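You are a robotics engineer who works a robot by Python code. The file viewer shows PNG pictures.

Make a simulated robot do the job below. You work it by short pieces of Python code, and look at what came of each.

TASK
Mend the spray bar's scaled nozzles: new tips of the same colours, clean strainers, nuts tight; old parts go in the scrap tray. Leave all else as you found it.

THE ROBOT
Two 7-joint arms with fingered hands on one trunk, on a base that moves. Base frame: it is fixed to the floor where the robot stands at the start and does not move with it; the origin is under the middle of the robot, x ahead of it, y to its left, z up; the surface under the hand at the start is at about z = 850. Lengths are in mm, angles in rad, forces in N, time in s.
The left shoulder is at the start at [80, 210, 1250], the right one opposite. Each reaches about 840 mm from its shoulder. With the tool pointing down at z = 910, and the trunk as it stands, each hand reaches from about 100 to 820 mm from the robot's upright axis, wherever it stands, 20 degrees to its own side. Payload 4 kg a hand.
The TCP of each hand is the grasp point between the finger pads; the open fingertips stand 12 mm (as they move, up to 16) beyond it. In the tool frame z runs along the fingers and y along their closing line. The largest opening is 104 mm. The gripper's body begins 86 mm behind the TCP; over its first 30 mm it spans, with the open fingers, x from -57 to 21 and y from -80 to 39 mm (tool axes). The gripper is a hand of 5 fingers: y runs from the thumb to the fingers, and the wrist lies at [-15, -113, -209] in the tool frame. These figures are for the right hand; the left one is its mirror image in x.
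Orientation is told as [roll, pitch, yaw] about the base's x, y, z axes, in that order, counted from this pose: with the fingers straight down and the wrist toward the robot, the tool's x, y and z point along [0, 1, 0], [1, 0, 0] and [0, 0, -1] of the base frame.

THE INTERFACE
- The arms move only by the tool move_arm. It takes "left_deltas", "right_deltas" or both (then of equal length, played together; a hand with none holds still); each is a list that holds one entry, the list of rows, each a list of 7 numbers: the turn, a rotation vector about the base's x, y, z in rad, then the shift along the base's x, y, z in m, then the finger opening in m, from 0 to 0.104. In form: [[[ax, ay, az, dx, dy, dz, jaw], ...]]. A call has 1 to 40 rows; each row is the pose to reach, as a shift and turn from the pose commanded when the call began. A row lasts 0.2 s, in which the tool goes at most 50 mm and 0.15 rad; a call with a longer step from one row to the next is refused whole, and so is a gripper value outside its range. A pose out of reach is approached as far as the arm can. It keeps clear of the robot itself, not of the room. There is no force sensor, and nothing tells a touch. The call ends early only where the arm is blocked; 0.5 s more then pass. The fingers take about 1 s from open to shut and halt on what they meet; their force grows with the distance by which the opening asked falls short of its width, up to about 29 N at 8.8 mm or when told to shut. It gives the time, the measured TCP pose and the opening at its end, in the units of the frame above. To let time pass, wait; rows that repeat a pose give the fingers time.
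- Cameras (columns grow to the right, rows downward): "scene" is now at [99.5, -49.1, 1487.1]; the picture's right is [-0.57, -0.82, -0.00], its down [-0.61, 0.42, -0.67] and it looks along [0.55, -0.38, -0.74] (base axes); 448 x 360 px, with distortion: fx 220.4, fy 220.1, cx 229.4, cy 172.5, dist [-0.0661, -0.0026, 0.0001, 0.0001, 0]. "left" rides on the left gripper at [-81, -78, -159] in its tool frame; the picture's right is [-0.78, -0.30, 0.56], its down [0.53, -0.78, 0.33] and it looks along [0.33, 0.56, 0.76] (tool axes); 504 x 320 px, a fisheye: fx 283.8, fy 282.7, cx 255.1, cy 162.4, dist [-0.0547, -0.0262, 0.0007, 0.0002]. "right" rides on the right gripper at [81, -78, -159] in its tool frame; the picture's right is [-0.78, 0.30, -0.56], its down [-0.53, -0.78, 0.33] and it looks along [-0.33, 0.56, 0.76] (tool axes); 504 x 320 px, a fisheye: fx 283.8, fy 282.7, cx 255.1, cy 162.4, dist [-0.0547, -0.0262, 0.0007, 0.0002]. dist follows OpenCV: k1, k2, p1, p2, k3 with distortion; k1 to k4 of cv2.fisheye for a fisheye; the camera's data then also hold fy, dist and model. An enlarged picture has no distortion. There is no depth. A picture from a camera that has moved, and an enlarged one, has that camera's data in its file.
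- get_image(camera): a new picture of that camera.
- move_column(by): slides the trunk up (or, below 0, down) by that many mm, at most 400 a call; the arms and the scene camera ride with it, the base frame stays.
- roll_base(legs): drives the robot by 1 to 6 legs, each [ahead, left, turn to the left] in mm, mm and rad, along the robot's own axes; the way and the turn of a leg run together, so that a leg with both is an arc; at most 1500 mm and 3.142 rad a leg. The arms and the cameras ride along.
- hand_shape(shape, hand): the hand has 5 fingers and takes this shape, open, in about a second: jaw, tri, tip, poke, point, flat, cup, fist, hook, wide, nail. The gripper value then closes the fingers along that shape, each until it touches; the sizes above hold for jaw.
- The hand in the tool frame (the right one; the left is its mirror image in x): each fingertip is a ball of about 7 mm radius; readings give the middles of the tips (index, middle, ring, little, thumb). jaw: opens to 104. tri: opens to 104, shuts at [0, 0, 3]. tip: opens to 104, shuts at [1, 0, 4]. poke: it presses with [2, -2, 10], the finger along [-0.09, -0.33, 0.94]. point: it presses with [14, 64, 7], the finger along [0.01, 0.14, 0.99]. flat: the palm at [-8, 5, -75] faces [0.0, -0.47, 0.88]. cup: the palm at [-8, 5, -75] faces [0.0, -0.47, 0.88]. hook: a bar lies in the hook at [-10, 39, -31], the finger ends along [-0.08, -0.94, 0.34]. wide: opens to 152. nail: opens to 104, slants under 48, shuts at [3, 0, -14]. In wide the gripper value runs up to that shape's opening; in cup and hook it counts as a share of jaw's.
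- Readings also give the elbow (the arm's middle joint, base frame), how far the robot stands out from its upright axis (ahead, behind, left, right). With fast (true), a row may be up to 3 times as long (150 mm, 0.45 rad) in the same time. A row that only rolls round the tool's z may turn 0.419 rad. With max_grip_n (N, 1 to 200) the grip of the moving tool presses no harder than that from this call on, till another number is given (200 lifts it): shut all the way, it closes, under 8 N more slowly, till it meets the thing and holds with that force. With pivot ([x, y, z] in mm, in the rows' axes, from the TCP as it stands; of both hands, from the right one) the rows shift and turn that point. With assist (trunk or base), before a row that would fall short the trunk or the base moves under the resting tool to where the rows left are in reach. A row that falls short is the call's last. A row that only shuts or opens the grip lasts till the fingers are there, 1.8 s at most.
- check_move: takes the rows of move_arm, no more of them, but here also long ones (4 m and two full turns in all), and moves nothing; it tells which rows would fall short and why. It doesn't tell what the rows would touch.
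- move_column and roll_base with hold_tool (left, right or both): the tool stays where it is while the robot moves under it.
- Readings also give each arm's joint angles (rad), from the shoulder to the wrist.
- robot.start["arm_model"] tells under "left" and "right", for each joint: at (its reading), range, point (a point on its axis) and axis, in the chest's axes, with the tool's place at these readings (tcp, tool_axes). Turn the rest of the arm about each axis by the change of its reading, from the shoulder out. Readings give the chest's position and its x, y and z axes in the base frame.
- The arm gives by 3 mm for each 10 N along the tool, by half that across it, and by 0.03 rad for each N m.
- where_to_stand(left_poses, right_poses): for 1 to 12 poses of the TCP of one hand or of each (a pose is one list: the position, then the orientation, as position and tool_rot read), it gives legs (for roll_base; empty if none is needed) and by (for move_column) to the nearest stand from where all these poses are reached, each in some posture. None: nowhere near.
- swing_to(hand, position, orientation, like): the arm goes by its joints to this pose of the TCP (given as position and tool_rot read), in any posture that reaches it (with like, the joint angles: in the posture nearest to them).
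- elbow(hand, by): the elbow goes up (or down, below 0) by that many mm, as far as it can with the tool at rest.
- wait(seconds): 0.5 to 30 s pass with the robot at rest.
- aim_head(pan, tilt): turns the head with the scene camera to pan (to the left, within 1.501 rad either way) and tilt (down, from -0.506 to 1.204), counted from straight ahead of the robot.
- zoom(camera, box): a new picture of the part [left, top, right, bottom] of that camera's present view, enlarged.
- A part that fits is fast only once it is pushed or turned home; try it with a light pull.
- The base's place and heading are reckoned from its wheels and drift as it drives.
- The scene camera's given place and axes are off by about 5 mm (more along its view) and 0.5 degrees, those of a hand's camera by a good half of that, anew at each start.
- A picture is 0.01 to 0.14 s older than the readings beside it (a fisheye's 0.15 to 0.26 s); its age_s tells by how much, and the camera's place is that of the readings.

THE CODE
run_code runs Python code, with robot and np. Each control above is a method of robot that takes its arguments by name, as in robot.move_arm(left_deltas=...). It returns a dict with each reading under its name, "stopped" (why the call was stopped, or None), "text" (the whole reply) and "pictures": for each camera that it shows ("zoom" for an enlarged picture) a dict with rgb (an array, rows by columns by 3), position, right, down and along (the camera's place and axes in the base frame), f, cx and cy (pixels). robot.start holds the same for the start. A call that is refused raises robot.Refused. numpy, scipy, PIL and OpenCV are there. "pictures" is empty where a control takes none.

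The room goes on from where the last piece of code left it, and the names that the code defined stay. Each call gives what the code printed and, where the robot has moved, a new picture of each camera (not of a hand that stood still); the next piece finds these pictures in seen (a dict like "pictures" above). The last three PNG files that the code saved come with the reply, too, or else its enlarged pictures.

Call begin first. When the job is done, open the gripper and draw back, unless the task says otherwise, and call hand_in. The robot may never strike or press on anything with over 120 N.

Request:
begin()

```text
The code runs in /workdir/runs/start0.
time_s: 0.0
left_position: [424.7, -43.7, 1125.9]
left_tool_rot: [0.003, 0.002, 0.001]
left_opening: 103.7
left_shape: jaw
left_fingertips: [[-6.2, 57.9, 2.8], [10.5, 59.1, 3.7], [28.1, 59.2, -0.4], [42.7, 57.1, -18.8], [-0.6, -58.6, 1.2]]
left_joint angles: [-1.087, 0.965, 0.36, 1.803, -0.841, -2.012, 0.147]
left_elbow: [180.9, -3.5, 1061.6]
right_position: [336.7, -488.8, 1191.6]
right_tool_rot: [0.001, 0.001, 0.001]
right_opening: 103.7
right_shape: jaw
right_fingertips: [[5.3, 58.3, 2.7], [-10.3, 59.1, 3.3], [-27.9, 59.0, -0.5], [-42.2, 57.5, -19.1], [0.2, -59.1, 1.6]]
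right_joint angles: [1.517, 1.236, -0.476, 1.737, 1.318, -2.012, -0.12]
right_elbow: [87.7, -488.9, 1135.2]
trunk travel left (down, up): [-625.0, 215.0]
robot x, y, heading: [0.9, -0.8, -0.002]
stands out: [502.0, 270.0, 297.0, 553.0]
chest position: [2.5, -2.9, 1249.6]
chest axes: [[1.0, 0.0, -0.0017], [0.0, 1.0, 0.0021], [0.0017, -0.0021, 1.0]]
head pan, tilt: [-0.602, 0.834]
at 0 s; pictures: scene, right, left
```

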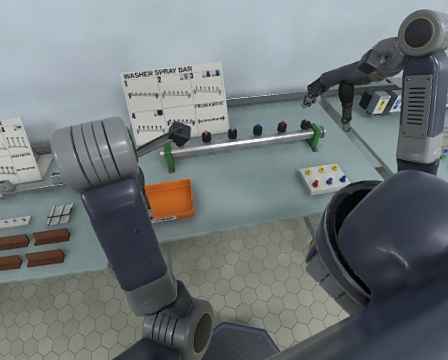

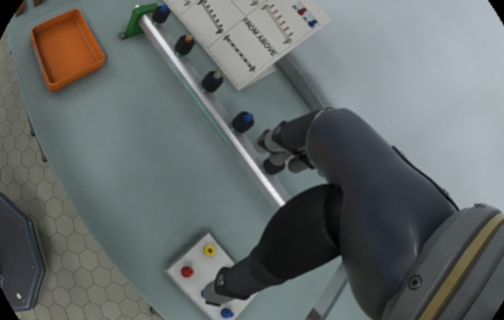

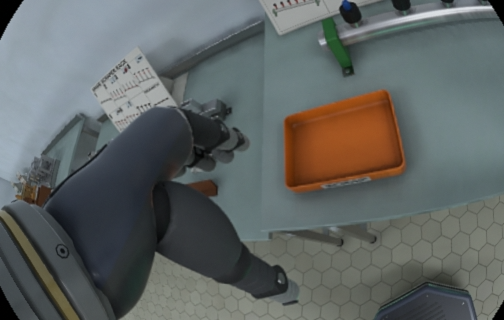

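```python
from PIL import Image
import cv2, json
def save(p,name,scale=1):
    im=Image.fromarray(np.asarray(p['rgb']).astype(np.uint8))
    if scale!=1: im=im.resize((int(im.width*scale),int(im.height*scale)),Image.LANCZOS)
    im.save(name)
print(robot.start.keys())
print(robot.start['arm_model'])
r=robot.zoom(camera='scene',box=[115,55,235,150]); z=r['pictures']['zoom']; print({k:v for k,v in z.items() if k!='rgb'}, z['rgb'].shape); save(z,'a.png')
r=robot.zoom(camera='scene',box=[155,100,335,180]); save(r['pictures']['zoom'],'b.png')
r=robot.zoom(camera='scene',box=[285,150,365,205]); save(r['pictures']['zoom'],'c.png')
```

```text
dict_keys(['stopped', 'text', 'time_s', 'left_position', 'left_tool_rot', 'left_opening', 'left_shape', 'left_fingertips', 'left_joint angles', 'left_elbow', 'right_position', 'right_tool_rot', 'right_opening', 'right_shape', 'right_fingertips', 'right_joint angles', 'right_elbow', 'trunk travel left (down, up)', 'robot x, y, heading', 'stands out', 'chest position', 'chest axes', 'head pan, tilt', 'pictures', 'arm_model'])
{'left': {'at': [-1.08751, 0.96569, 0.36006, 1.80275, -0.84107, -2.01271, 0.14731], 'range': [[-1.8675, 1.8675], [-1.15192, 2.16421], [-2.56563, 2.56563], [0.03491, 2.56563], [-2.86234, 2.86234], [-2.00713, 2.00713], [-3.00197, 3.00197]], 'point': [[77.8, 212.7, 69.8], [77.9, 212.6, -0.2], [112.4, 146.9, -51.2], [181.7, -0.1, -185.6], [215.3, 3.0, -93.6], [308.2, -23.6, 86.1], [350.4, -23.7, 30.3]], 'axis': [[-0.0017, 0.0021, 1.0], [-0.8855, -0.4647, -0.0005], [-0.3832, 0.7294, 0.5667], [-0.736, -0.6118, 0.2898], [-0.4551, 0.1302, -0.8809], [-0.1171, -0.9894, -0.0858], [-0.6034, 0.0023, 0.7975]], 'slides': [False, False, False, False, False, False, False], 'tcp': [422.0, -39.2, -122.9], 'tool_axes': [[0.0001, 1.0, -0.0028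], [1.0, -0.0001, 0.002], [0.002, -0.0028, -1.0]]}, 'right': {'at': [1.51669, 1.23604, -0.4763, 1.73608, 1.31755, -2.01271, -0.12043], 'range': [[-1.8675, 1.8675], [-1.15192, 2.16421], [-2.56563, 2.56563], [0.03491, 2.56563], [-2.86234, 2.86234], [-2.00713, 2.00713], [-3.00197, 3.00197]], 'point': [[77.8, -207.3, 70.7], [77.9, -207.4, 0.7], [82.5, -292.4, -28.7], [83.9, -485.3, -114.1], [125.3, -476.0, -25.7], [218.5, -497.6, 154.4], [260.8, -497.8, 98.6]], 'axis': [[0.0017, -0.0021, -1.0], [-0.9985, -0.0541, -0.0016], [0.0517, -0.9438, -0.3266], [-0.88, -0.1976, 0.4319], [0.4572, -0.1061, 0.883], [-0.0959, -0.9929, -0.0697], [0.6037, -0.0024, -0.7972]], 'slides': [False, False, False, False, False, False, False], 'tcp': [332.5, -483.2, -54.6], 'tool_axes': [[0.0001, 1.0, -0.0029], [1.0, -0.0001, 0.0024], [0.0024, -0.0029, -1.0]]}}
{'position': array([  99.5,  -49.1, 1487.1]), 'right': array([-5.663e-01, -8.242e-01, -7.000e-04]), 'down': array([-0.6121,  0.4212, -0.6693]), 'along': array([ 0.552 , -0.3786, -0.743 ]), 'f': 788.9, 'cx': 427.3, 'cy': 439.1, 'age_s': 0.027} (358, 448, 3)
at 0 s; pictures: a.png, b.png, c.png
```

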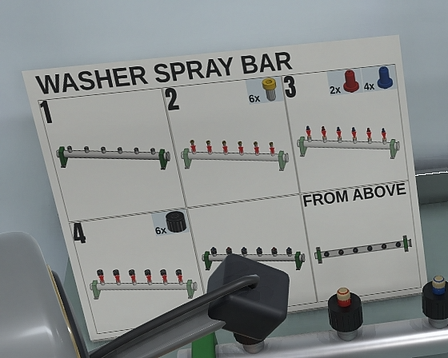

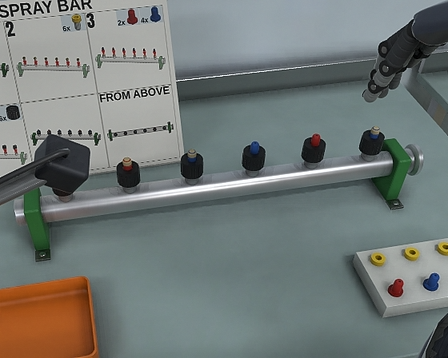

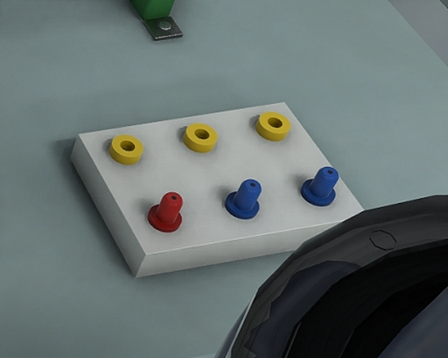

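```python
def Z(cam,box,name,scale=2):
    r=robot.zoom(camera=cam,box=box); z=r['pictures']['zoom']; save(z,name,scale); return z
z1=Z('scene',[190,115,265,155],'a.png')
z2=Z('scene',[250,110,325,150],'b.png')
z3=Z('right',[130,0,290,140],'c.png')
```

```text
at 0 s; pictures: a.png, b.png, c.png
```

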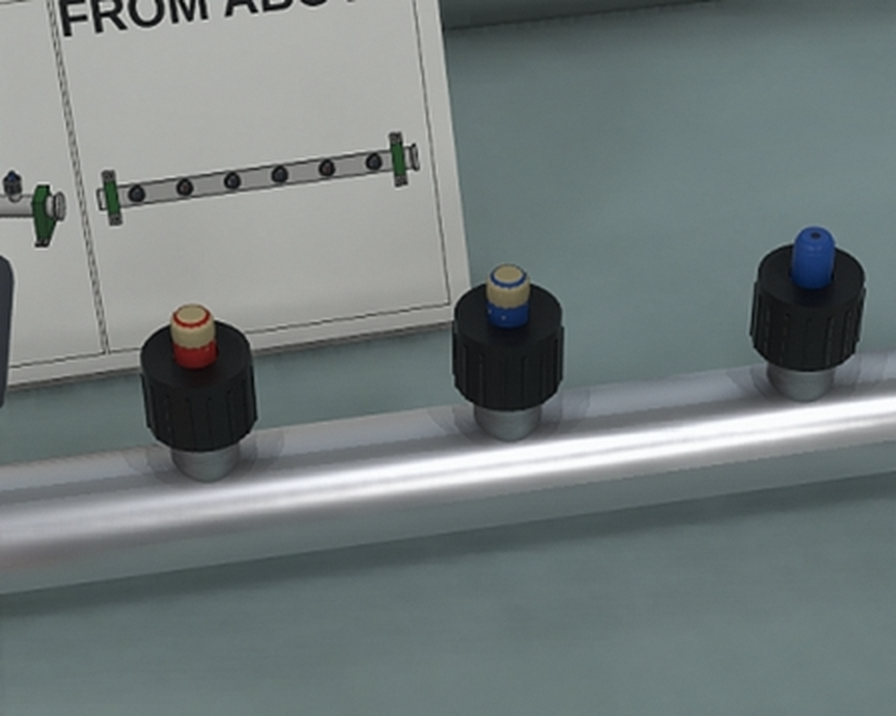

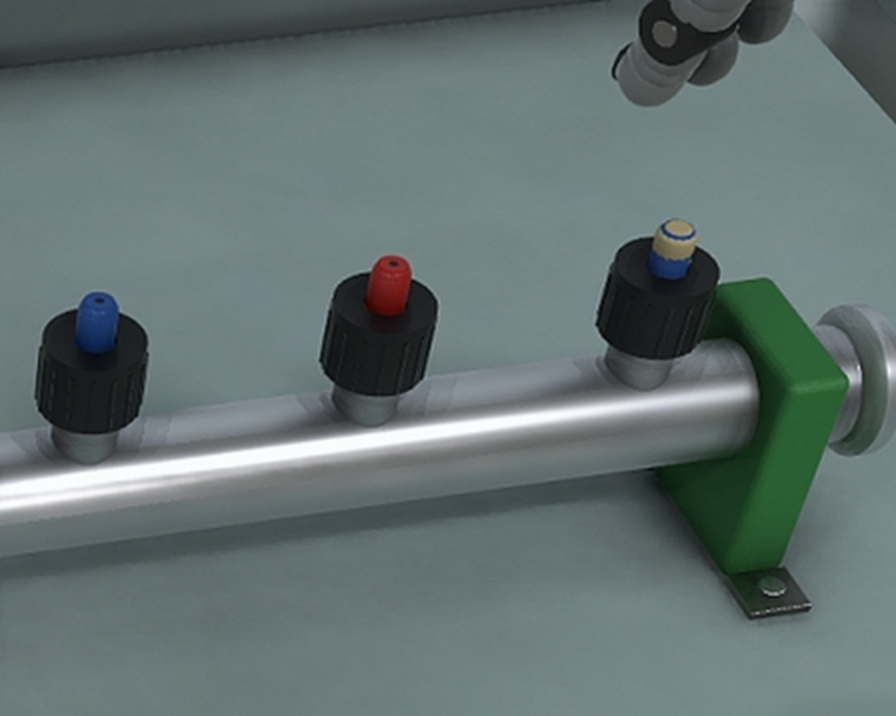

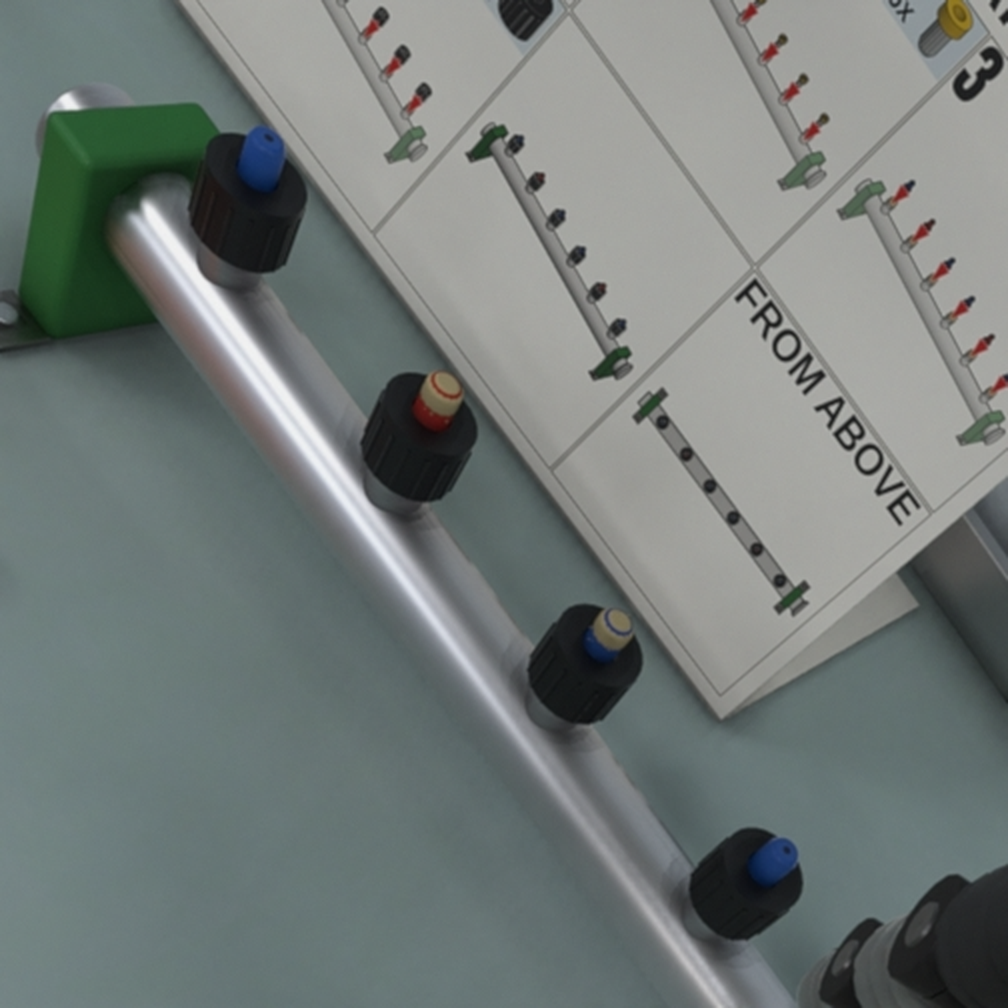

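```python
z1=Z('scene',[160,62,230,112],'a.png')
z2=Z('scene',[125,100,195,145],'b.png')
z3=Z('left',[270,0,470,200],'c.png')
```

```text
at 0 s; pictures: a.png, b.png, c.png
```

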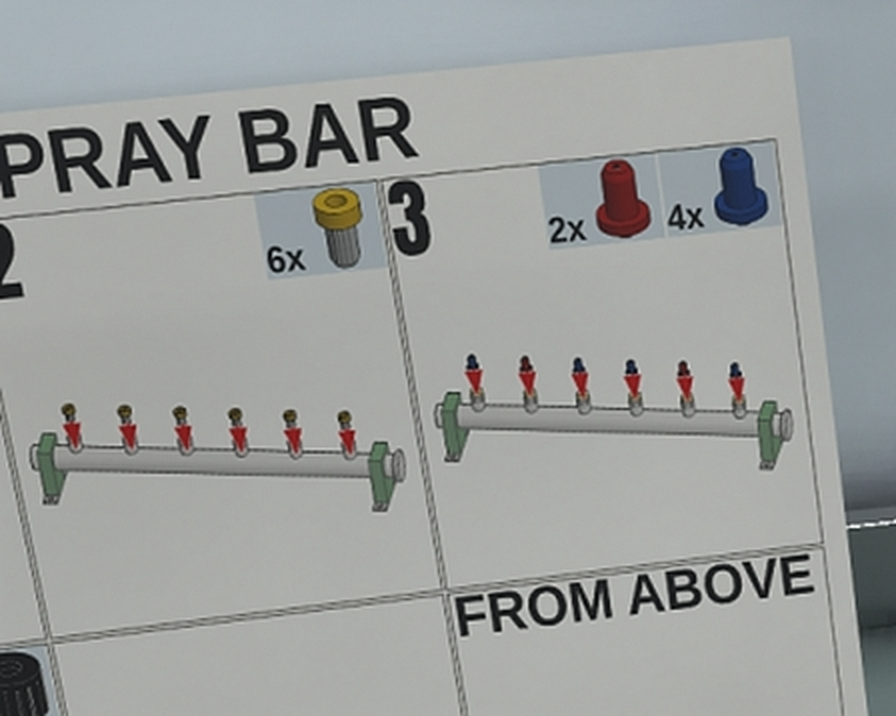

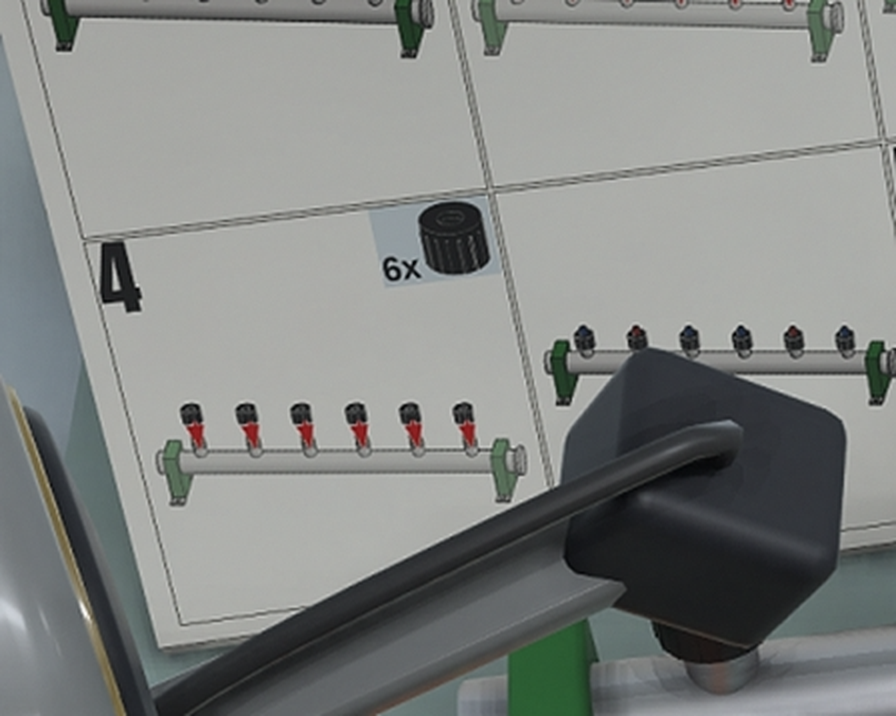

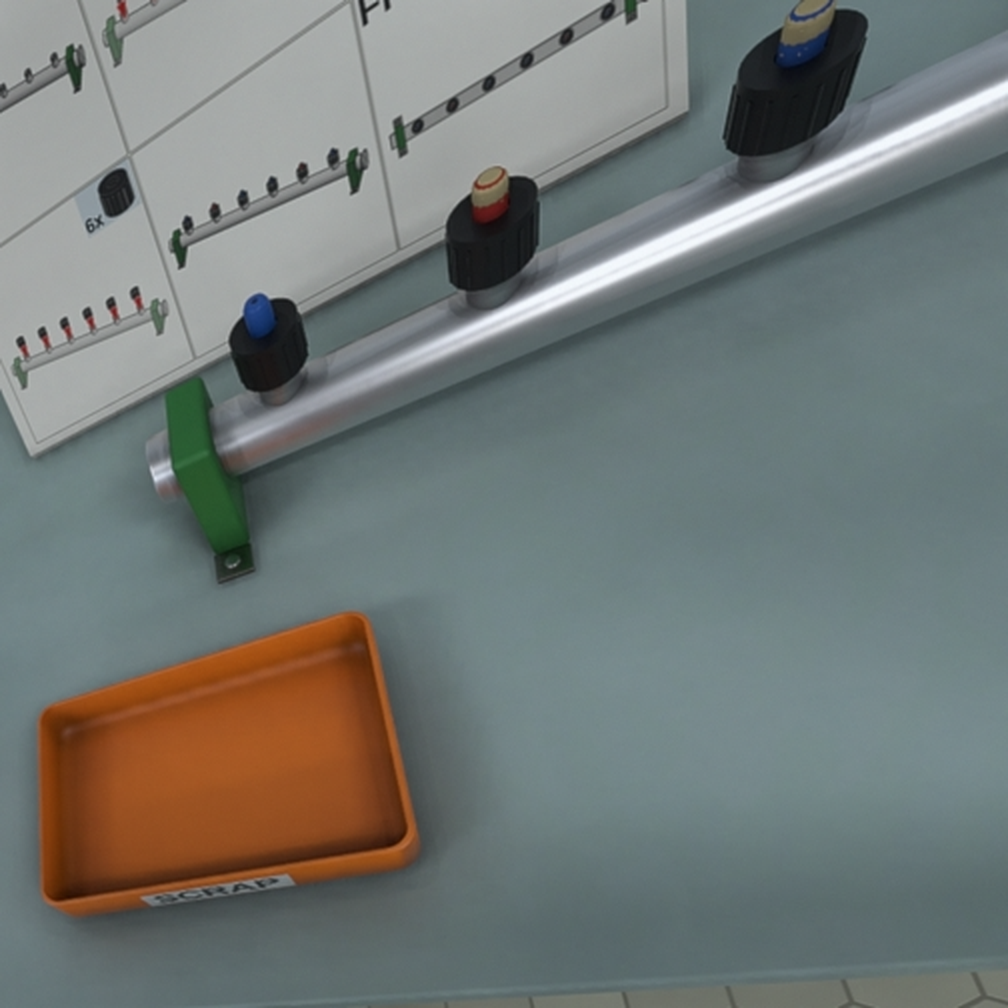

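```python
np.set_printoptions(precision=2,suppress=True,linewidth=160)
def ray(z,u,v,scale=2):
    u=(u+0.5)/scale-0.5; v=(v+0.5)/scale-0.5
    d=np.array(z['along'])+np.array(z['right'])*(u-z['cx'])/z['f']+np.array(z['down'])*(v-z['cy'])/z.get('fy',z['f'])
    return np.array(z['position'],float), d/np.linalg.norm(d)
def onz(r,zz):
    p,d=r; return p+d*(zz-p[2])/d[2]
def tri(*rs):
    A=np.zeros((3,3));b=np.zeros(3)
    for p,d in rs:
        M=np.eye(3)-np.outer(d,d);A+=M;b+=M@p
    x=np.linalg.solve(A,b)
    return x,[round(float(np.linalg.norm(np.cross(x-p,d))),2) for p,d in rs]
def proj(z,P,scale=2):
    q=np.array(P,float)-np.array(z['position']); w=q@z['along']
    u=z['cx']+z['f']*(q@z['right'])/w; v=z['cy']+z.get('fy',z['f'])*(q@z['down'])/w
    return np.array([(u+0.5)*scale-0.5,(v+0.5)*scale-0.5])
def ZZ(cam,box): return robot.zoom(camera=cam,box=box)['pictures']['zoom']
L=z3
S1=ZZ('scene',[190,115,265,155]);S2=ZZ('scene',[250,110,325,150]);R=ZZ('right',[130,0,290,140])
print({k:v for k,v in R.items() if k!='rgb'})
print('n1',tri(ray(R,266,137),ray(L,256,301)))
print('n2',tri(ray(S1,192,315),ray(R,442,384),ray(L,491,177)))
print('n3',tri(ray(S1,508,275),ray(R,616,623),ray(L,813,5)))
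print('n4',tri(ray(S1,815,236),ray(R,787,850)))
print('n4',onz(ray(S2,99,300),962))
S3=ZZ('scene',[285,150,365,205]); save(S3,'a.png',2)
R2=ZZ('right',[155,220,265,320]); save(R2,'b.png',2)
R3=ZZ('right',[20,0,180,140]); save(R3,'c.png',2)
print({k:(v if k!='rgb' else v.shape) for k,v in robot.start['pictures']['right'].items()})
```

```text
{'position': array([ 259.2, -407.4, 1352.4]), 'right': array([ 0.3 , -0.78,  0.56]), 'down': array([-0.78, -0.54, -0.33]), 'along': array([ 0.56, -0.33, -0.76]), 'f': 704.7, 'cx': 402.6, 'cy': 542.3, 'age_s': 0.202}
n1 (array([ 718.35, -253.25,  998.32]), [2.99, 2.99])
n2 (array([ 678.69, -342.77,  997.47]), [1.17, 3.0, 4.12])
n3 (array([ 641.05, -433.58,  996.61]), [1.03, 3.66, 4.46])
n4 (array([ 599.06, -523.31,  997.77]), [1.01, 1.01])
n4 [ 637.45 -559.04  962.  ]
{'position': array([ 259.2, -407.4, 1352.4]), 'right': array([ 0.3 , -0.78,  0.56]), 'down': array([-0.78, -0.54, -0.33]), 'along': array([ 0.56, -0.33, -0.76]), 'f': 283.8, 'cx': 255.1, 'cy': 162.4, 'fy': 282.7, 'dist': array([-0.05, -0.03,  0.  ,  0.  ]), 'model': 'fisheye', 'age_s': 0.202, 'rgb': (320, 504, 3)}
at 0 s; pictures: a.png, b.png, c.png
```

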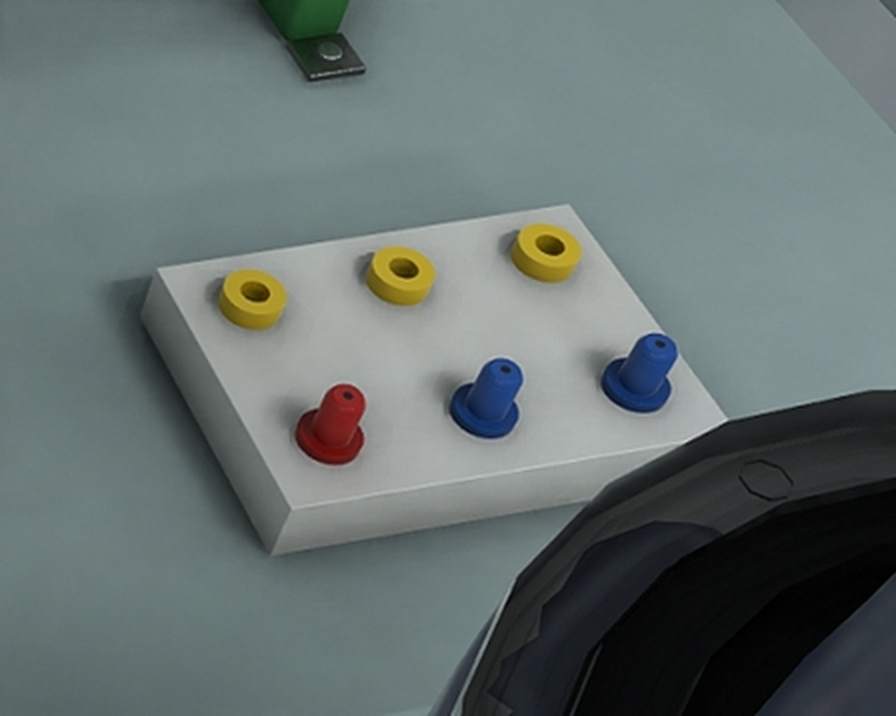

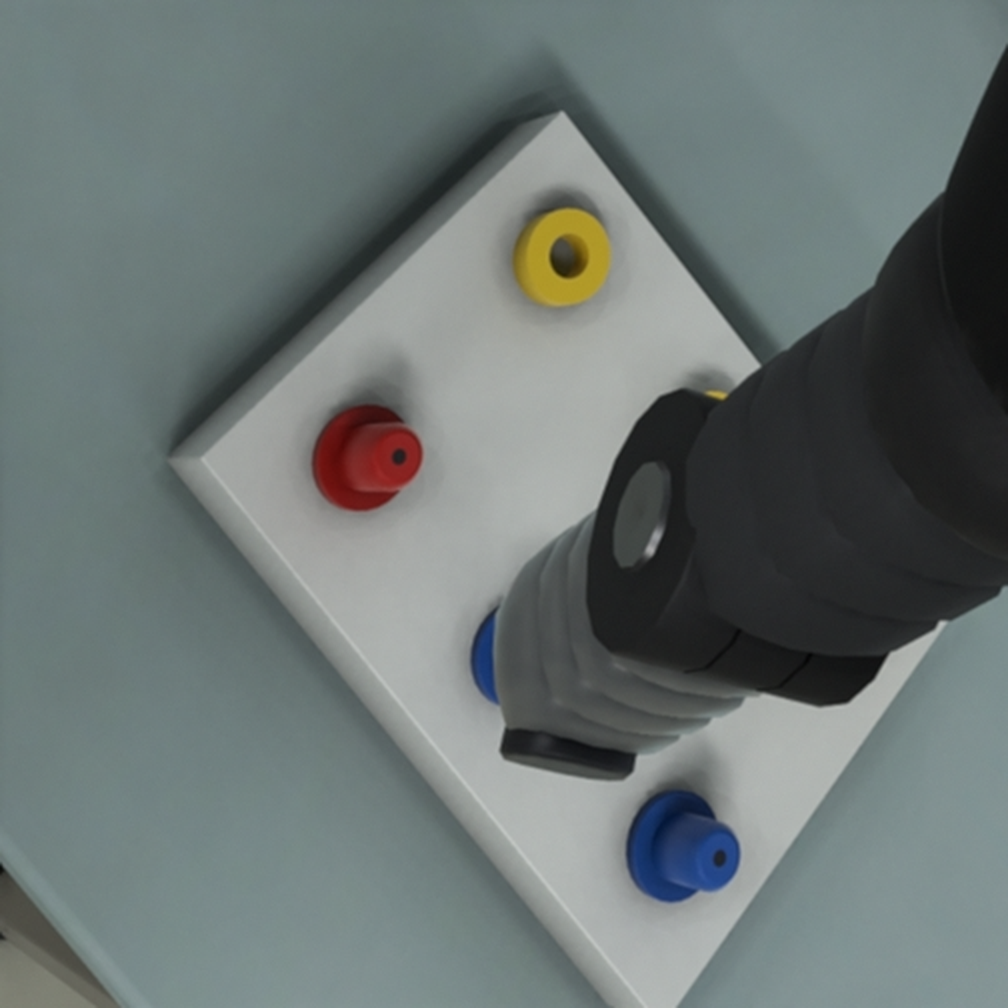

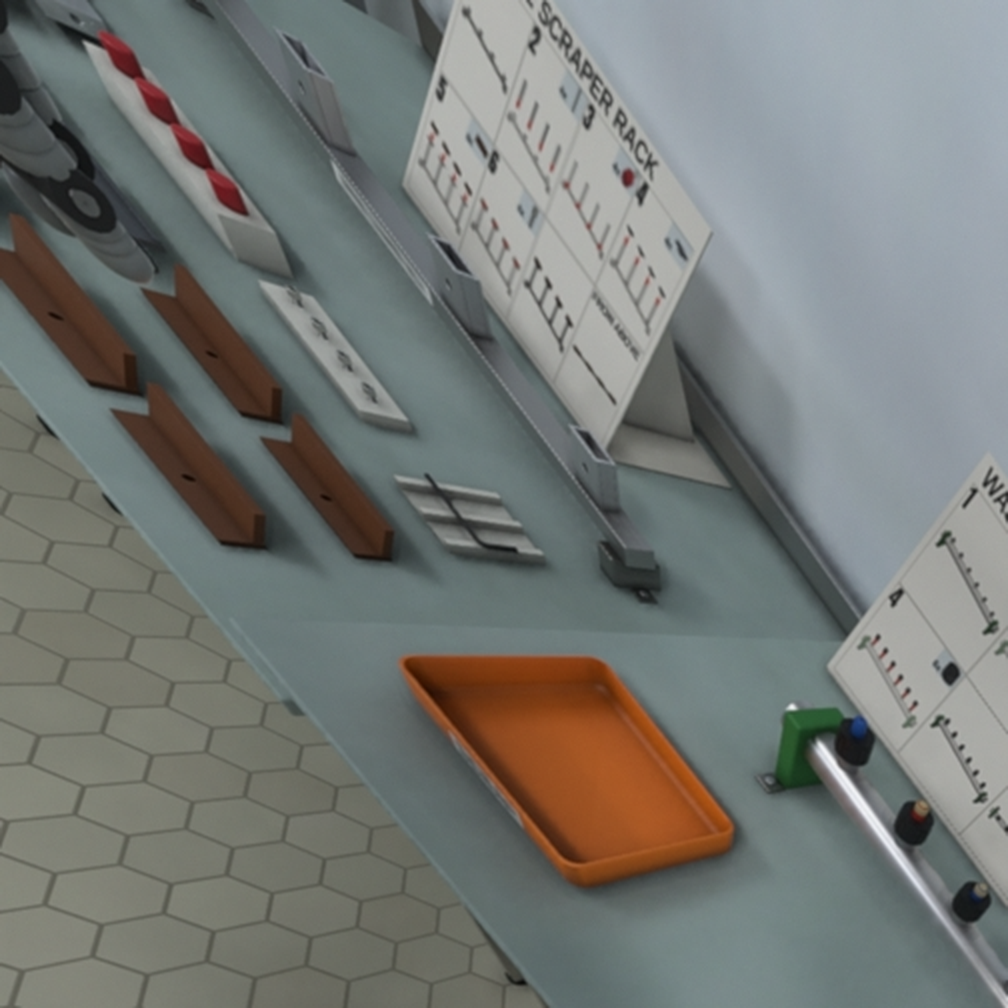

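```python
print('red',tri(ray(S3,347,395),ray(R2,399,457)))
print('blue3',tri(ray(S3,660,344),ray(R2,719,858)))
print('str1',tri(ray(S3,254,291),ray(R2,568,256)))
print('blk corner top',tri(ray(S3,291,508),ray(R2,203,459)), tri(ray(S3,158,268),ray(R2,563,112)))
print('blk corner bot',tri(ray(S3,272,555),ray(R2,170,460)))
for n,uv in dict(n4=(99,300),n5=(393,264),n6=(677,229)).items(): print(n,onz(ray(S2,*uv),997))
print('foot',tri(ray(L,233,561),ray(R3,771,780)))
print('tray', tri(ray(L,362,614),ray(R3,733,828)), tri(ray(L,414,842),ray(R3,578,870)), tri(ray(L,42,712),ray(R3,603,658)), tri(ray(L,45,900),ray(R3,403,659)))
def rayraw(p,u,v):
    K=np.array([[p['f'],0,p['cx']],[0,p['fy'],p['cy']],[0,0,1]])
    pt=np.array([[[u,v]]],float)
    if p.get('model')=='fisheye': q=cv2.fisheye.undistortPoints(pt,K,np.array(p['dist'],float))[0,0]
    else: q=cv2.undistortPoints(pt,K,np.array(p['dist'],float))[0,0]
    d=np.array(p['along'])+q[0]*np.array(p['right'])+q[1]*np.array(p['down'])
    return np.array(p['position'],float),d/np.linalg.norm(d)
P0=robot.start['pictures']['scene']
for uv in [(0,283),(100,268),(170,243),(200,234),(300,216)]: print('edge',onz(rayraw(P0,*uv),850))
print('sign bottom',onz(ray(L,30,456),850),onz(ray(L,688,110),850), onz(ray(R,722,718),850))
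SS=ZZ('scene',[115,55,235,150])
print('sign top',tri(ray(SS,22,70,1),ray(R3,988,455)))
print(robot.start['text'])
```

```text
red (array([ 323.27, -561.79,  917.35]), [0.39, 0.39])
blue3 (array([ 280.28, -657.41,  920.23]), [1.0, 1.0])
str1 (array([ 376.34, -584.2 ,  903.73]), [0.03, 0.03])
blk corner top (array([ 311.62, -532.5 ,  893.36]), [0.44, 0.44]) (array([ 406.47, -573.06,  895.22]), [0.16, 0.16])
blk corner bot (array([ 311.54, -533.24,  868.11]), [0.8, 0.8])
n4 [ 601.6  -525.05  997.  ]
n5 [ 562.67 -616.12  997.  ]
n6 [ 523.97 -706.96  997.  ]
foot (array([ 702.09, -190.14,  868.72]), [2.67, 2.67])
tray (array([ 595.99, -215.78,  897.7 ]), [2.15, 2.15]) (array([ 479.18, -167.73,  889.35]), [2.3, 2.3]) (array([673.65, -41.05, 894.5 ]), [1.25, 1.25]) (array([553.21,   9.76, 893.54]), [2.63, 2.63])
edge [594.32 426.61 850.  ]
edge [478.62 143.1  850.  ]
edge [436.75 -60.54 850.  ]
edge [ 411.44 -151.39  850.  ]
edge [ 278.8  -456.82  850.  ]
sign bottom [ 956.08 -125.52  850.  ] [ 794.93 -528.5   850.  ] [ 784.23 -511.71  850.  ]
sign top (array([1068.  , -179.45, 1117.4 ]), [1.3, 1.3])
time_s: 0.0
left_position: [424.7, -43.7, 1125.9]
left_tool_rot: [0.003, 0.002, 0.001]
left_opening: 103.7
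left_shape: jaw
left_fingertips: [[-6.2, 57.9, 2.8], [10.5, 59.1, 3.7], [28.1, 59.2, -0.4], [42.7, 57.1, -18.8], [-0.6, -58.6, 1.2]]
left_joint angles: [-1.087, 0.965, 0.36, 1.803, -0.841, -2.012, 0.147]
left_elbow: [180.9, -3.5, 1061.6]
right_position: [336.7, -488.8, 1191.6]
right_tool_rot: [0.001, 0.001, 0.001]
right_opening: 103.7
right_shape: jaw
right_fingertips: [[5.3, 58.3, 2.7], [-10.3, 59.1, 3.3], [-27.9, 59.0, -0.5], [-42.2, 57.5, -19.1], [0.2, -59.1, 1.6]]
right_joint angles: [1.517, 1.236, -0.476, 1.737, 1.318, -2.012, -0.12]
right_elbow: [87.7, -488.9, 1135.2]
trunk travel left (down, up): [-625.0, 215.0]
robot x, y, heading: [0.9, -0.8, -0.002]
stands out: [502.0, 270.0, 297.0, 553.0]
chest position: [2.5, -2.9, 1249.6]
chest axes: [[1.0, 0.0, -0.0017], [0.0, 1.0, 0.0021], [0.0017, -0.0021, 1.0]]
head pan, tilt: [-0.602, 0.834]
at 0 s; pictures: 017_zoom.png
```

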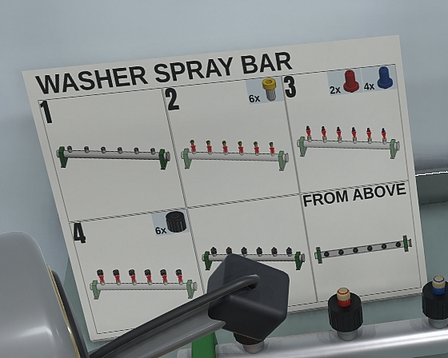

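```python
from scipy.spatial.transform import Rotation as Rot
from scipy.optimize import least_squares
import time
AM=robot.start['arm_model']
R0=np.array([[0,1,0],[1,0,0],[0,0,-1]],float).T
def rodr(a,t):
    K=np.array([[0,-a[2],a[1]],[a[2],0,-a[0]],[-a[1],a[0],0]]); return np.eye(3)+np.sin(t)*K+(1-np.cos(t))*K@K
def fk(q,hand='right',jac=False):
    m=AM[hand]; Rm=np.eye(3); t=np.zeros(3); ax=[];pt=[]
    for i in range(7):
        a=np.array(m['axis'][i]);a=a/np.linalg.norm(a); p=np.array(m['point'][i])
        ax.append(Rm@a); pt.append(Rm@p+t)
        Ri=rodr(a,q[i]-m['at'][i]); t=Rm@(p-Ri@p)+t; Rm=Rm@Ri
    P=Rm@np.array(m['tcp'])+t; Rt=Rm@np.array(m['tool_axes']).T
    if jac:
        J=np.array([np.r_[np.cross(ax[i],P-pt[i]),ax[i]*300] for i in range(7)]).T
        return P,Rt,J,pt
    return P,Rt
def ik(P,Rt,q0,hand='right',n=40):
    rg=np.array(AM[hand]['range']); q=np.clip(np.array(q0,float),rg[:,0]+.03,rg[:,1]-.03)
    for k in range(n):
        p,r,J,_=fk(q,hand,True); e=np.r_[P-p,300*cv2.Rodrigues(Rt@r.T)[0].ravel()]
        if np.linalg.norm(e)<0.5: return q,True
        free=np.ones(7,bool)
        for _ in range(3):
            Jf=J*free; dq=Jf.T@np.linalg.solve(Jf@Jf.T+100*np.eye(6),e)
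            bad=((q+dq<rg[:,0]+.03)&(q<=rg[:,0]+.031))|((q+dq>rg[:,1]-.03)&(q>=rg[:,1]-.031))
            if not (bad&free).any(): break
            free&=~bad
        dq*=min(1,0.3/np.abs(dq).max()) if np.abs(dq).max()>0 else 1
        q=np.clip(q+dq,rg[:,0]+.03,rg[:,1]-.03)
    return q,False
def Rz(a): return rodr(np.array([0,0,1.]),a)
def yawrange(P):
    q,ok=ik(P,R0@np.eye(3),AM['right']['at'],n=100)
    if not ok: return None
    out=[]
    for s in (-1,1):
        qq=q.copy();a=0
        while abs(a)<3.2:
            q2,ok=ik(P,Rz(a+s*0.15)@R0,qq,n=15)
            if not ok: break
            qq=q2;a+=s*0.15
        out.append(round(a,2))
    return out,q.round(1)
t0=time.time()
for dz in (-285,-385,-470):
  for x in (500,580,660):
    print(dz,x,[ (yawrange(np.array([x,y,dz],float)) or [None])[0] for y in (0,-120,-400)])
print(time.time()-t0)
```

```text
-285 500 [[-2.25, 3.3], [-2.25, 3.3], [-3.3, 2.7]]
-285 580 [[-1.65, 2.1], [-2.25, 2.25], [-2.4, 1.35]]
-285 660 [[-1.05, 1.35], [-1.5, 1.5], [-1.65, 0.75]]
-385 500 [[-2.25, 2.85], [-3.0, 3.3], [-3.3, 2.1]]
-385 580 [[-1.35, 1.95], [-1.95, 2.1], [-2.25, 1.2]]
-385 660 [[-0.75, 1.2], [-1.2, 1.2], [-1.5, 0.6]]
-470 500 [[-1.65, 2.4], [-2.55, 2.7], [-2.7, 1.5]]
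-470 580 [[-1.05, 1.65], [-1.65, 1.65], [-1.95, 0.9]]
-470 660 [[-0.45, 0.9], [-0.9, 0.9], [-1.2, 0.3]]
3.341740131378174
at 0 s; pictures: none, as the robot has not moved
```

```python
r=robot.aim_head(pan=-0.35,tilt=1.2)
save(r['pictures']['scene'],'a.png',2)
print(r['text'])
zz=Z('left',[220,170,504,320],'b.png')
```

```text
Traceback (most recent call last):
  File "code7", line 3, in <module>
    save(r['pictures']['scene'],'a.png',2)
         ~~~~~~~~~~~~~^^^^^^^^^
KeyError: 'scene'
at 1 s; pictures: scene
```

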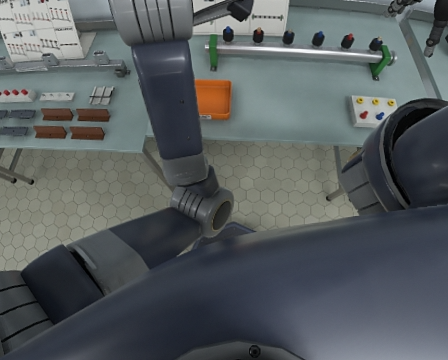

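```python
print(r['text'])
P1=seen['scene']
th=-0.405
U=np.array([np.cos(th),np.sin(th),0]);V=np.array([-np.sin(th),np.cos(th),0])
def uv(P): return np.array([P@U,P@V,P[2]])
for n,q,zz in [('legR',(328,198),20),('legL',(29,181),20),('edge',(220,141),868),('edge',(330,145),868),('edge',(150,137),868)]: print(n,uv(onz(rayraw(P1,*q),zz)))
zz=Z('left',[220,170,504,320],'b.png')
zz2=Z('scene',[130,120,370,260],'a.png')
PL=robot.start['pictures']['left']; PR=robot.start['pictures']['right']
print('base corners', tri(rayraw(PL,428,282),rayraw(PR,45,268)), tri(rayraw(PL,467,288),rayraw(PR,30,311)))
for h in (150,250,350): print(h,[onz(rayraw(P0,*q),h) for q in [(222,323),(264,329),(279,349)]])
```

```text
time_s: 1.2
left_position: [425.0, -43.7, 1125.7]
left_tool_rot: [0.003, 0.002, 0.001]
left_opening: 103.7
left_shape: jaw
left_fingertips: [[-6.2, 57.9, 2.8], [10.5, 59.1, 3.7], [28.1, 59.2, -0.4], [42.7, 57.1, -18.8], [-0.6, -58.6, 1.2]]
left_joint angles: [-1.087, 0.967, 0.36, 1.801, -0.841, -2.012, 0.147]
left_elbow: [184.3, -3.6, 1064.2]
right_position: [336.2, -489.0, 1191.7]
right_tool_rot: [0.001, 0.001, 0.001]
right_opening: 103.7
right_shape: jaw
right_fingertips: [[5.3, 58.3, 2.7], [-10.3, 59.1, 3.3], [-27.9, 59.0, -0.5], [-42.2, 57.5, -19.1], [0.2, -59.1, 1.6]]
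right_joint angles: [1.517, 1.236, -0.476, 1.735, 1.318, -2.014, -0.12]
right_elbow: [87.7, -488.9, 1135.2]
trunk travel left (down, up): [-625.0, 215.0]
robot x, y, heading: [0.9, -0.8, -0.002]
stands out: [502.0, 270.0, 297.0, 553.0]
chest position: [2.5, -2.9, 1249.6]
chest axes: [[1.0, 0.0, -0.0017], [0.0, 1.0, 0.0021], [0.0017, -0.0021, 1.0]]
head pan, tilt: [-0.351, 1.201]
legR [ 491.29 -634.5    20.  ]
legL [ 495.24 1520.18   20.  ]
edge [417.44  60.4  868.  ]
edge [ 422.96 -278.17  868.  ]
edge [421.   279.35 868.  ]
base corners (array([ 122.5 , -137.57, -436.59]), [84.57, 84.57]) (array([ 114.67, -255.42,  596.91]), [107.12, 107.12])
150 [array([ 251.84, -106.13,  150.  ]), array([ 106.96, -266.88,  150.  ]), array([  -2.99, -271.56,  150.  ])]
250 [array([ 240.44, -101.87,  250.  ]), array([ 106.4 , -250.59,  250.  ]), array([   4.67, -254.92,  250.  ])]
350 [array([229.05, -97.6 , 350.  ]), array([ 105.84, -234.3 ,  350.  ]), array([  12.34, -238.28,  350.  ])]
at 1 s; pictures: b.png, a.png
```

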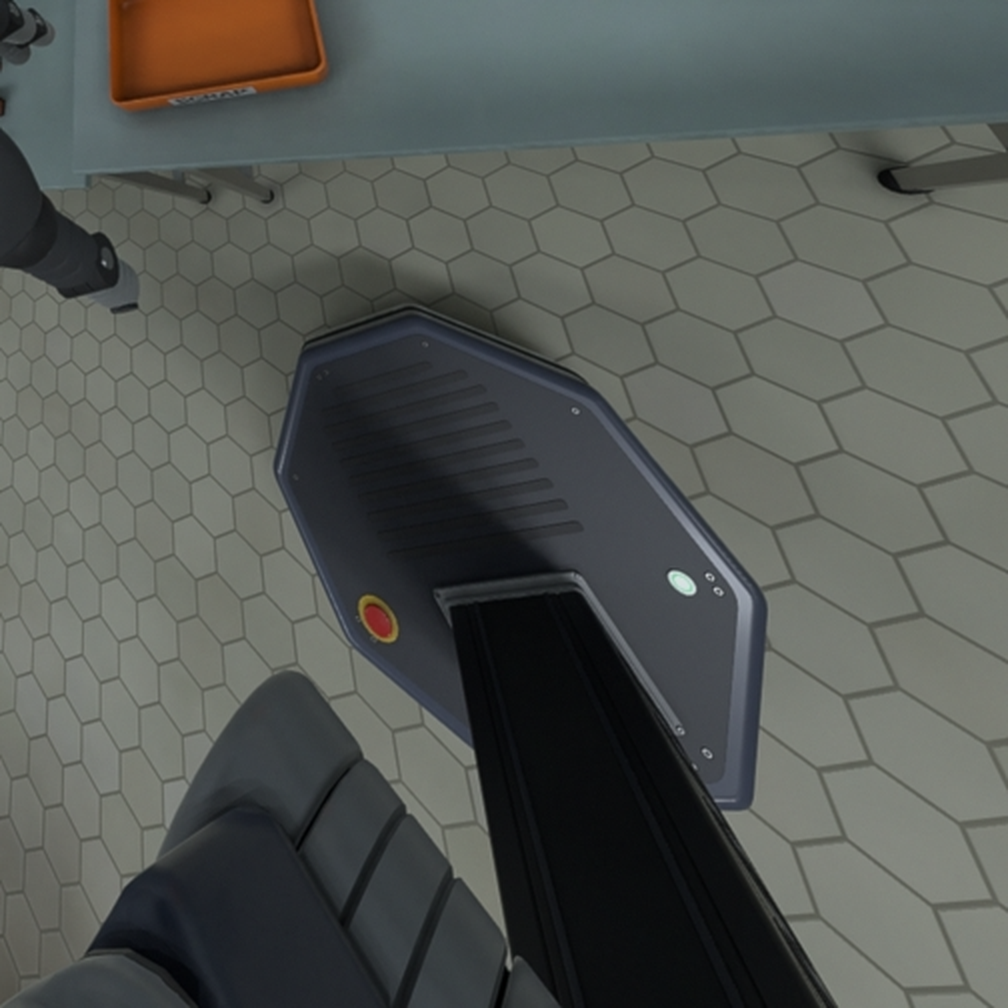

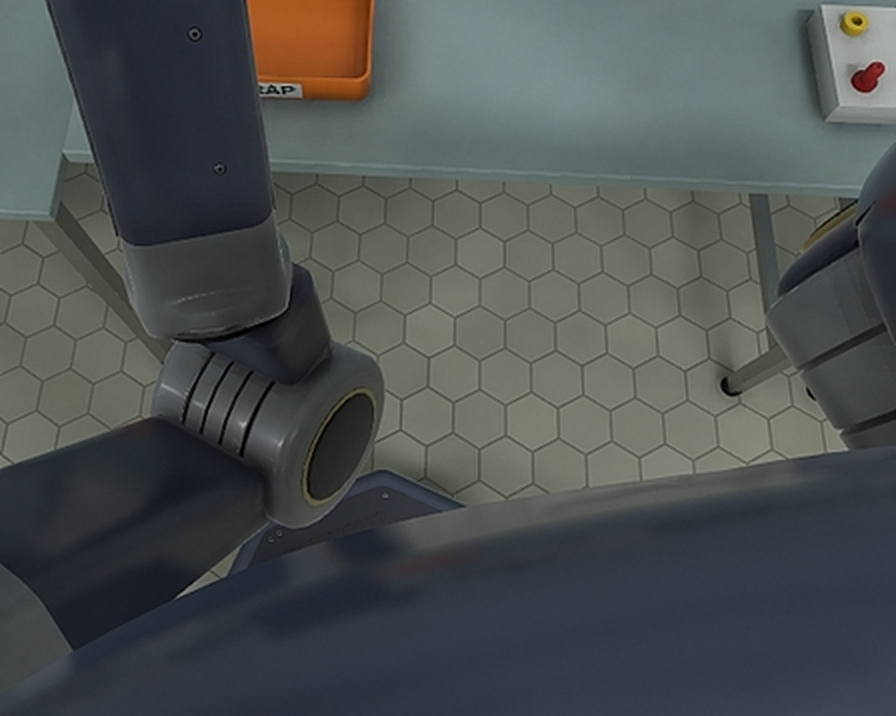

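```python
ST={}
def upd(r):
    ST.update({k:v for k,v in r.items() if k not in('pictures','text')})
    if r.get('stopped'): print('STOPPED:',r['stopped'])
    return r
upd(r)
def eul2R(e): return Rot.from_euler('xyz',e).as_matrix()@R0
def pose(h): return np.array(ST[h+'_position'],float), eul2R(ST[h+'_tool_rot'])
JAW={'left':104,'right':104}
def rows_to(dp,rv,j0,j1,step=30,astep=0.12,n=None):
    n=n or int(max(1,np.ceil(np.linalg.norm(dp)/step),np.ceil(np.linalg.norm(rv)/astep)))
    return [list(map(float,np.r_[rv*(i/n),dp*(i/n)/1000,j1/1000])) for i in range(1,n+1)]
def rel(h,dp=(0,0,0),rv=(0,0,0),jaw=None,step=30,astep=0.12,hold=0,n=None,**kw):
    if jaw is not None: JAW[h]=jaw
    rows=rows_to(np.array(dp,float),np.array(rv,float),JAW[h],JAW[h],step,astep,n)
    rows+= [rows[-1]]*hold
    return upd(robot.move_arm(**{h+'_deltas':[rows]},**kw))
def go(h,P,Rt=None,jaw=None,**kw):
    p,Rm=pose(h)
    rv=np.zeros(3) if Rt is None else Rot.from_matrix(Rt@Rm.T).as_rotvec()
    return rel(h,np.array(P,float)-p,rv,jaw,**kw)
def show(h):
    p,Rm=pose(h); print(h,'uv',uv(p),'rot',np.array(ST[h+'_tool_rot']).round(3).tolist(),'open',ST[h+'_opening'],'q',ST[h+'_joint angles'],'elbow',ST[h+'_elbow'])
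r=rel('left',(-20,300,0)); show('left')
print(r['pictures'].keys())
r=upd(robot.move_column(by=60))
r=upd(robot.roll_base(legs=[[0,0,-0.405],[190,-60,0]]))
print(r['text'])
r=upd(robot.aim_head(pan=-0.35,tilt=0.9))
```

```text
left uv [ 269.17  397.19 1124.6 ] rot [0.003, 0.002, 0.001] open 103.7 q [-0.785, 1.611, 1.187, 2.21, -1.189, -1.735, -1.323] elbow [277.8, -14.9, 1258.3]
dict_keys([])
time_s: 9.4
left_position: [627.8, -57.5, 1184.8]
left_tool_rot: [0.004, 0.003, -0.411]
left_opening: 103.7
left_shape: jaw
left_fingertips: [[-6.2, 57.9, 2.8], [10.5, 59.1, 3.7], [28.1, 59.2, -0.4], [42.7, 57.1, -18.8], [-0.6, -58.6, 1.2]]
left_joint angles: [-0.789, 1.627, 1.183, 2.208, -1.204, -1.728, -1.326]
left_elbow: [401.3, -256.3, 1319.6]
right_position: [268.5, -713.0, 1251.2]
right_tool_rot: [0.001, 0.004, -0.411]
right_opening: 103.7
right_shape: jaw
right_fingertips: [[5.3, 58.3, 2.7], [-10.3, 59.1, 3.3], [-27.9, 59.0, -0.5], [-42.2, 57.5, -19.1], [0.2, -59.1, 1.6]]
right_joint angles: [1.517, 1.234, -0.475, 1.735, 1.318, -2.014, -0.122]
right_elbow: [36.3, -610.1, 1192.9]
trunk travel left (down, up): [-685.0, 155.0]
robot x, y, heading: [150.5, -135.9, -0.41]
stands out: [481.0, 270.0, 320.0, 552.0]
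chest position: [155.9, -134.1, 1309.9]
chest axes: [[0.917, -0.399, -0.0026], [0.399, 0.917, 0.0017], [0.0017, -0.0026, 1.0]]
head pan, tilt: [-0.351, 1.201]
at 11 s; pictures: scene, right, left
```

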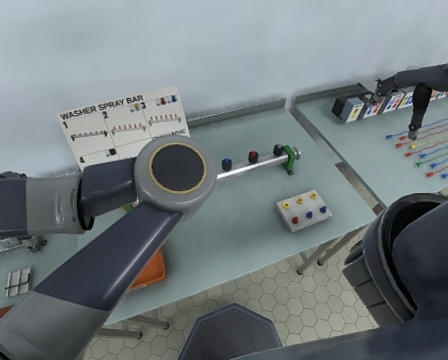

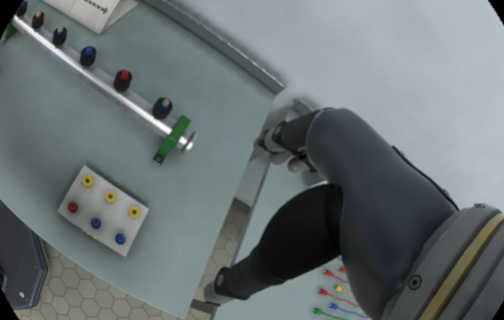

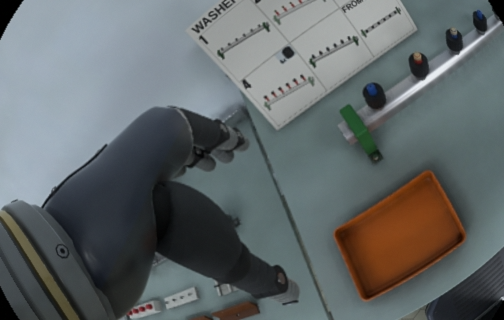

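```python
def W(u,v,z): return U*u+V*v+np.array([0,0,z])
def chest(): return np.array(ST['chest position'],float), np.array(ST['chest axes'],float).T
def fkw(q,h):
    c,C=chest(); P,Rt,J,pt=fk(q,h,True); return C@P+c, C@Rt, [C@p+c for p in pt]
def R2e(Rt): return Rot.from_matrix(Rt@R0.T).as_euler('xyz')
P,Rt,pt=fkw(ST['right_joint angles'],'left'); print(uv(P),R2e(Rt),uv(pt[3]))
r=upd(robot.swing_to(hand='left',position=W(560,330,1170).tolist(),orientation=[0,0,th],like=[1.2,1.1,-0.5,1.8,1.1,-1.9,-0.1]))
show('left')
r=upd(robot.hand_shape(shape='tri',hand='right')); print(ST['right_fingertips'])
```

```text
[ 529.1   424.79 1251.87] [-0.    0.   -0.41] [ 280.75  427.32 1193.07]
left uv [ 559.78  329.95 1170.  ] rot [-0.001, 0.003, -0.409] open 103.7 q [1.637, 1.117, -0.902, 2.077, 1.281, -1.71, 0.159] elbow [381.3, 280.5, 1168.3]
[[9.5, 59.0, 3.1], [-9.0, 59.0, 4.5], [-25.4, -7.9, -49.9], [-37.3, -7.7, -56.3], [0.2, -59.1, 1.6]]
at 17 s; pictures: scene, left
```

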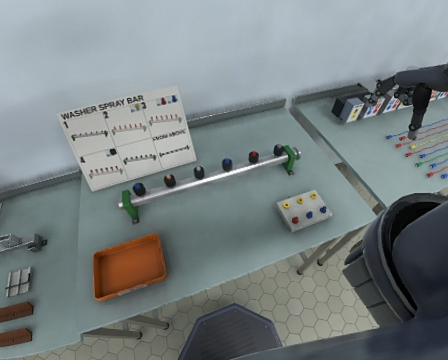

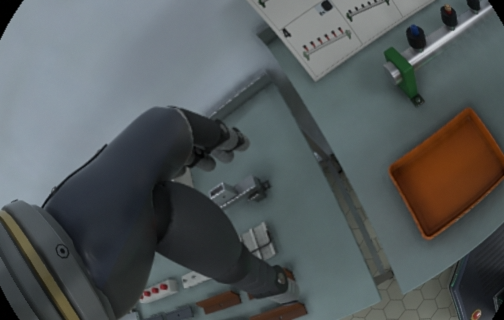

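```python
def RY(a): return Rz(th+a)@R0
r=go('right',W(620,-280,1080),RY(0)); show('right')
for sh in ['tri','tip']:
    upd(robot.hand_shape(shape=sh,hand='right'))
    for j in (50,34,20,13,0):
        rel('right',jaw=j); print(sh,j,ST['right_opening'],ST['right_fingertips'])
        if j==13: Z('right',[170,90,330,250],sh+'.png')
show('right')
```

```text
right uv [ 619.93 -279.88 1081.7 ] rot [-0.004, -0.005, -0.404] open 101.7 q [1.143, 0.915, -1.297, 2.211, 0.658, -1.656, 0.677] elbow [125.3, -591.6, 1123.2]
tri 50 49.3 [[9.3, 30.9, 4.2], [-7.9, 31.9, 4.3], [-24.6, -8.5, -56.5], [-35.7, -7.5, -61.6], [0.4, -32.5, 2.7]]
tri 34 34.1 [[9.3, 23.8, 2.8], [-8.8, 23.6, 3.0], [-24.4, -6.3, -55.5], [-35.7, -7.5, -61.6], [0.3, -23.3, 3.0]]
tri 20 21.9 [[8.1, 16.9, 3.9], [-9.1, 15.4, 2.9], [-24.7, -6.6, -54.8], [-35.7, -7.5, -61.6], [0.7, -15.9, 2.1]]
tri 13 13.4 [[6.7, 9.2, 1.6], [-9.4, 7.2, 1.5], [-24.4, -7.2, -58.8], [-36.4, -7.8, -64.5], [1.0, -0.4, -1.2]]
tri 0 0.0 [[8.6, 3.5, 3.4], [-8.9, 3.2, 3.2], [-24.4, -6.9, -57.7], [-36.7, -8.3, -63.7], [0.5, -1.5, 2.1]]
tip 50 49.2 [[-0.1, 31.9, 3.5], [-9.5, -3.4, -46.6], [-24.8, -6.8, -55.6], [-37.1, -8.2, -62.4], [-0.2, -31.5, 3.3]]
tip 34 31.6 [[0.2, 23.7, 3.2], [-9.5, -3.4, -46.6], [-24.8, -6.8, -55.6], [-35.3, -8.9, -61.9], [0.4, -23.6, 2.5]]
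tip 20 17.8 [[-0.2, 15.8, 4.1], [-9.5, -3.4, -46.6], [-25.1, -7.4, -56.6], [-35.3, -8.9, -61.9], [0.3, -17.5, 2.7]]
tip 13 13.7 [[0.5, 11.5, 4.0], [-9.5, -3.4, -46.6], [-24.6, -6.8, -54.3], [-35.3, -8.9, -61.9], [-0.3, -13.5, 1.7]]
tip 0 0.0 [[2.1, 2.1, 4.0], [-9.2, -3.0, -49.0], [-24.2, -7.4, -56.7], [-36.6, -8.0, -63.4], [0.0, -7.3, 2.5]]
right uv [ 619.88 -280.01 1081.7 ] rot [-0.004, -0.005, -0.404] open 0.0 q [1.143, 0.915, -1.297, 2.211, 0.66, -1.656, 0.677] elbow [125.3, -591.6, 1123.2]
at 35 s; pictures: scene, right, tri.png, tip.png
```

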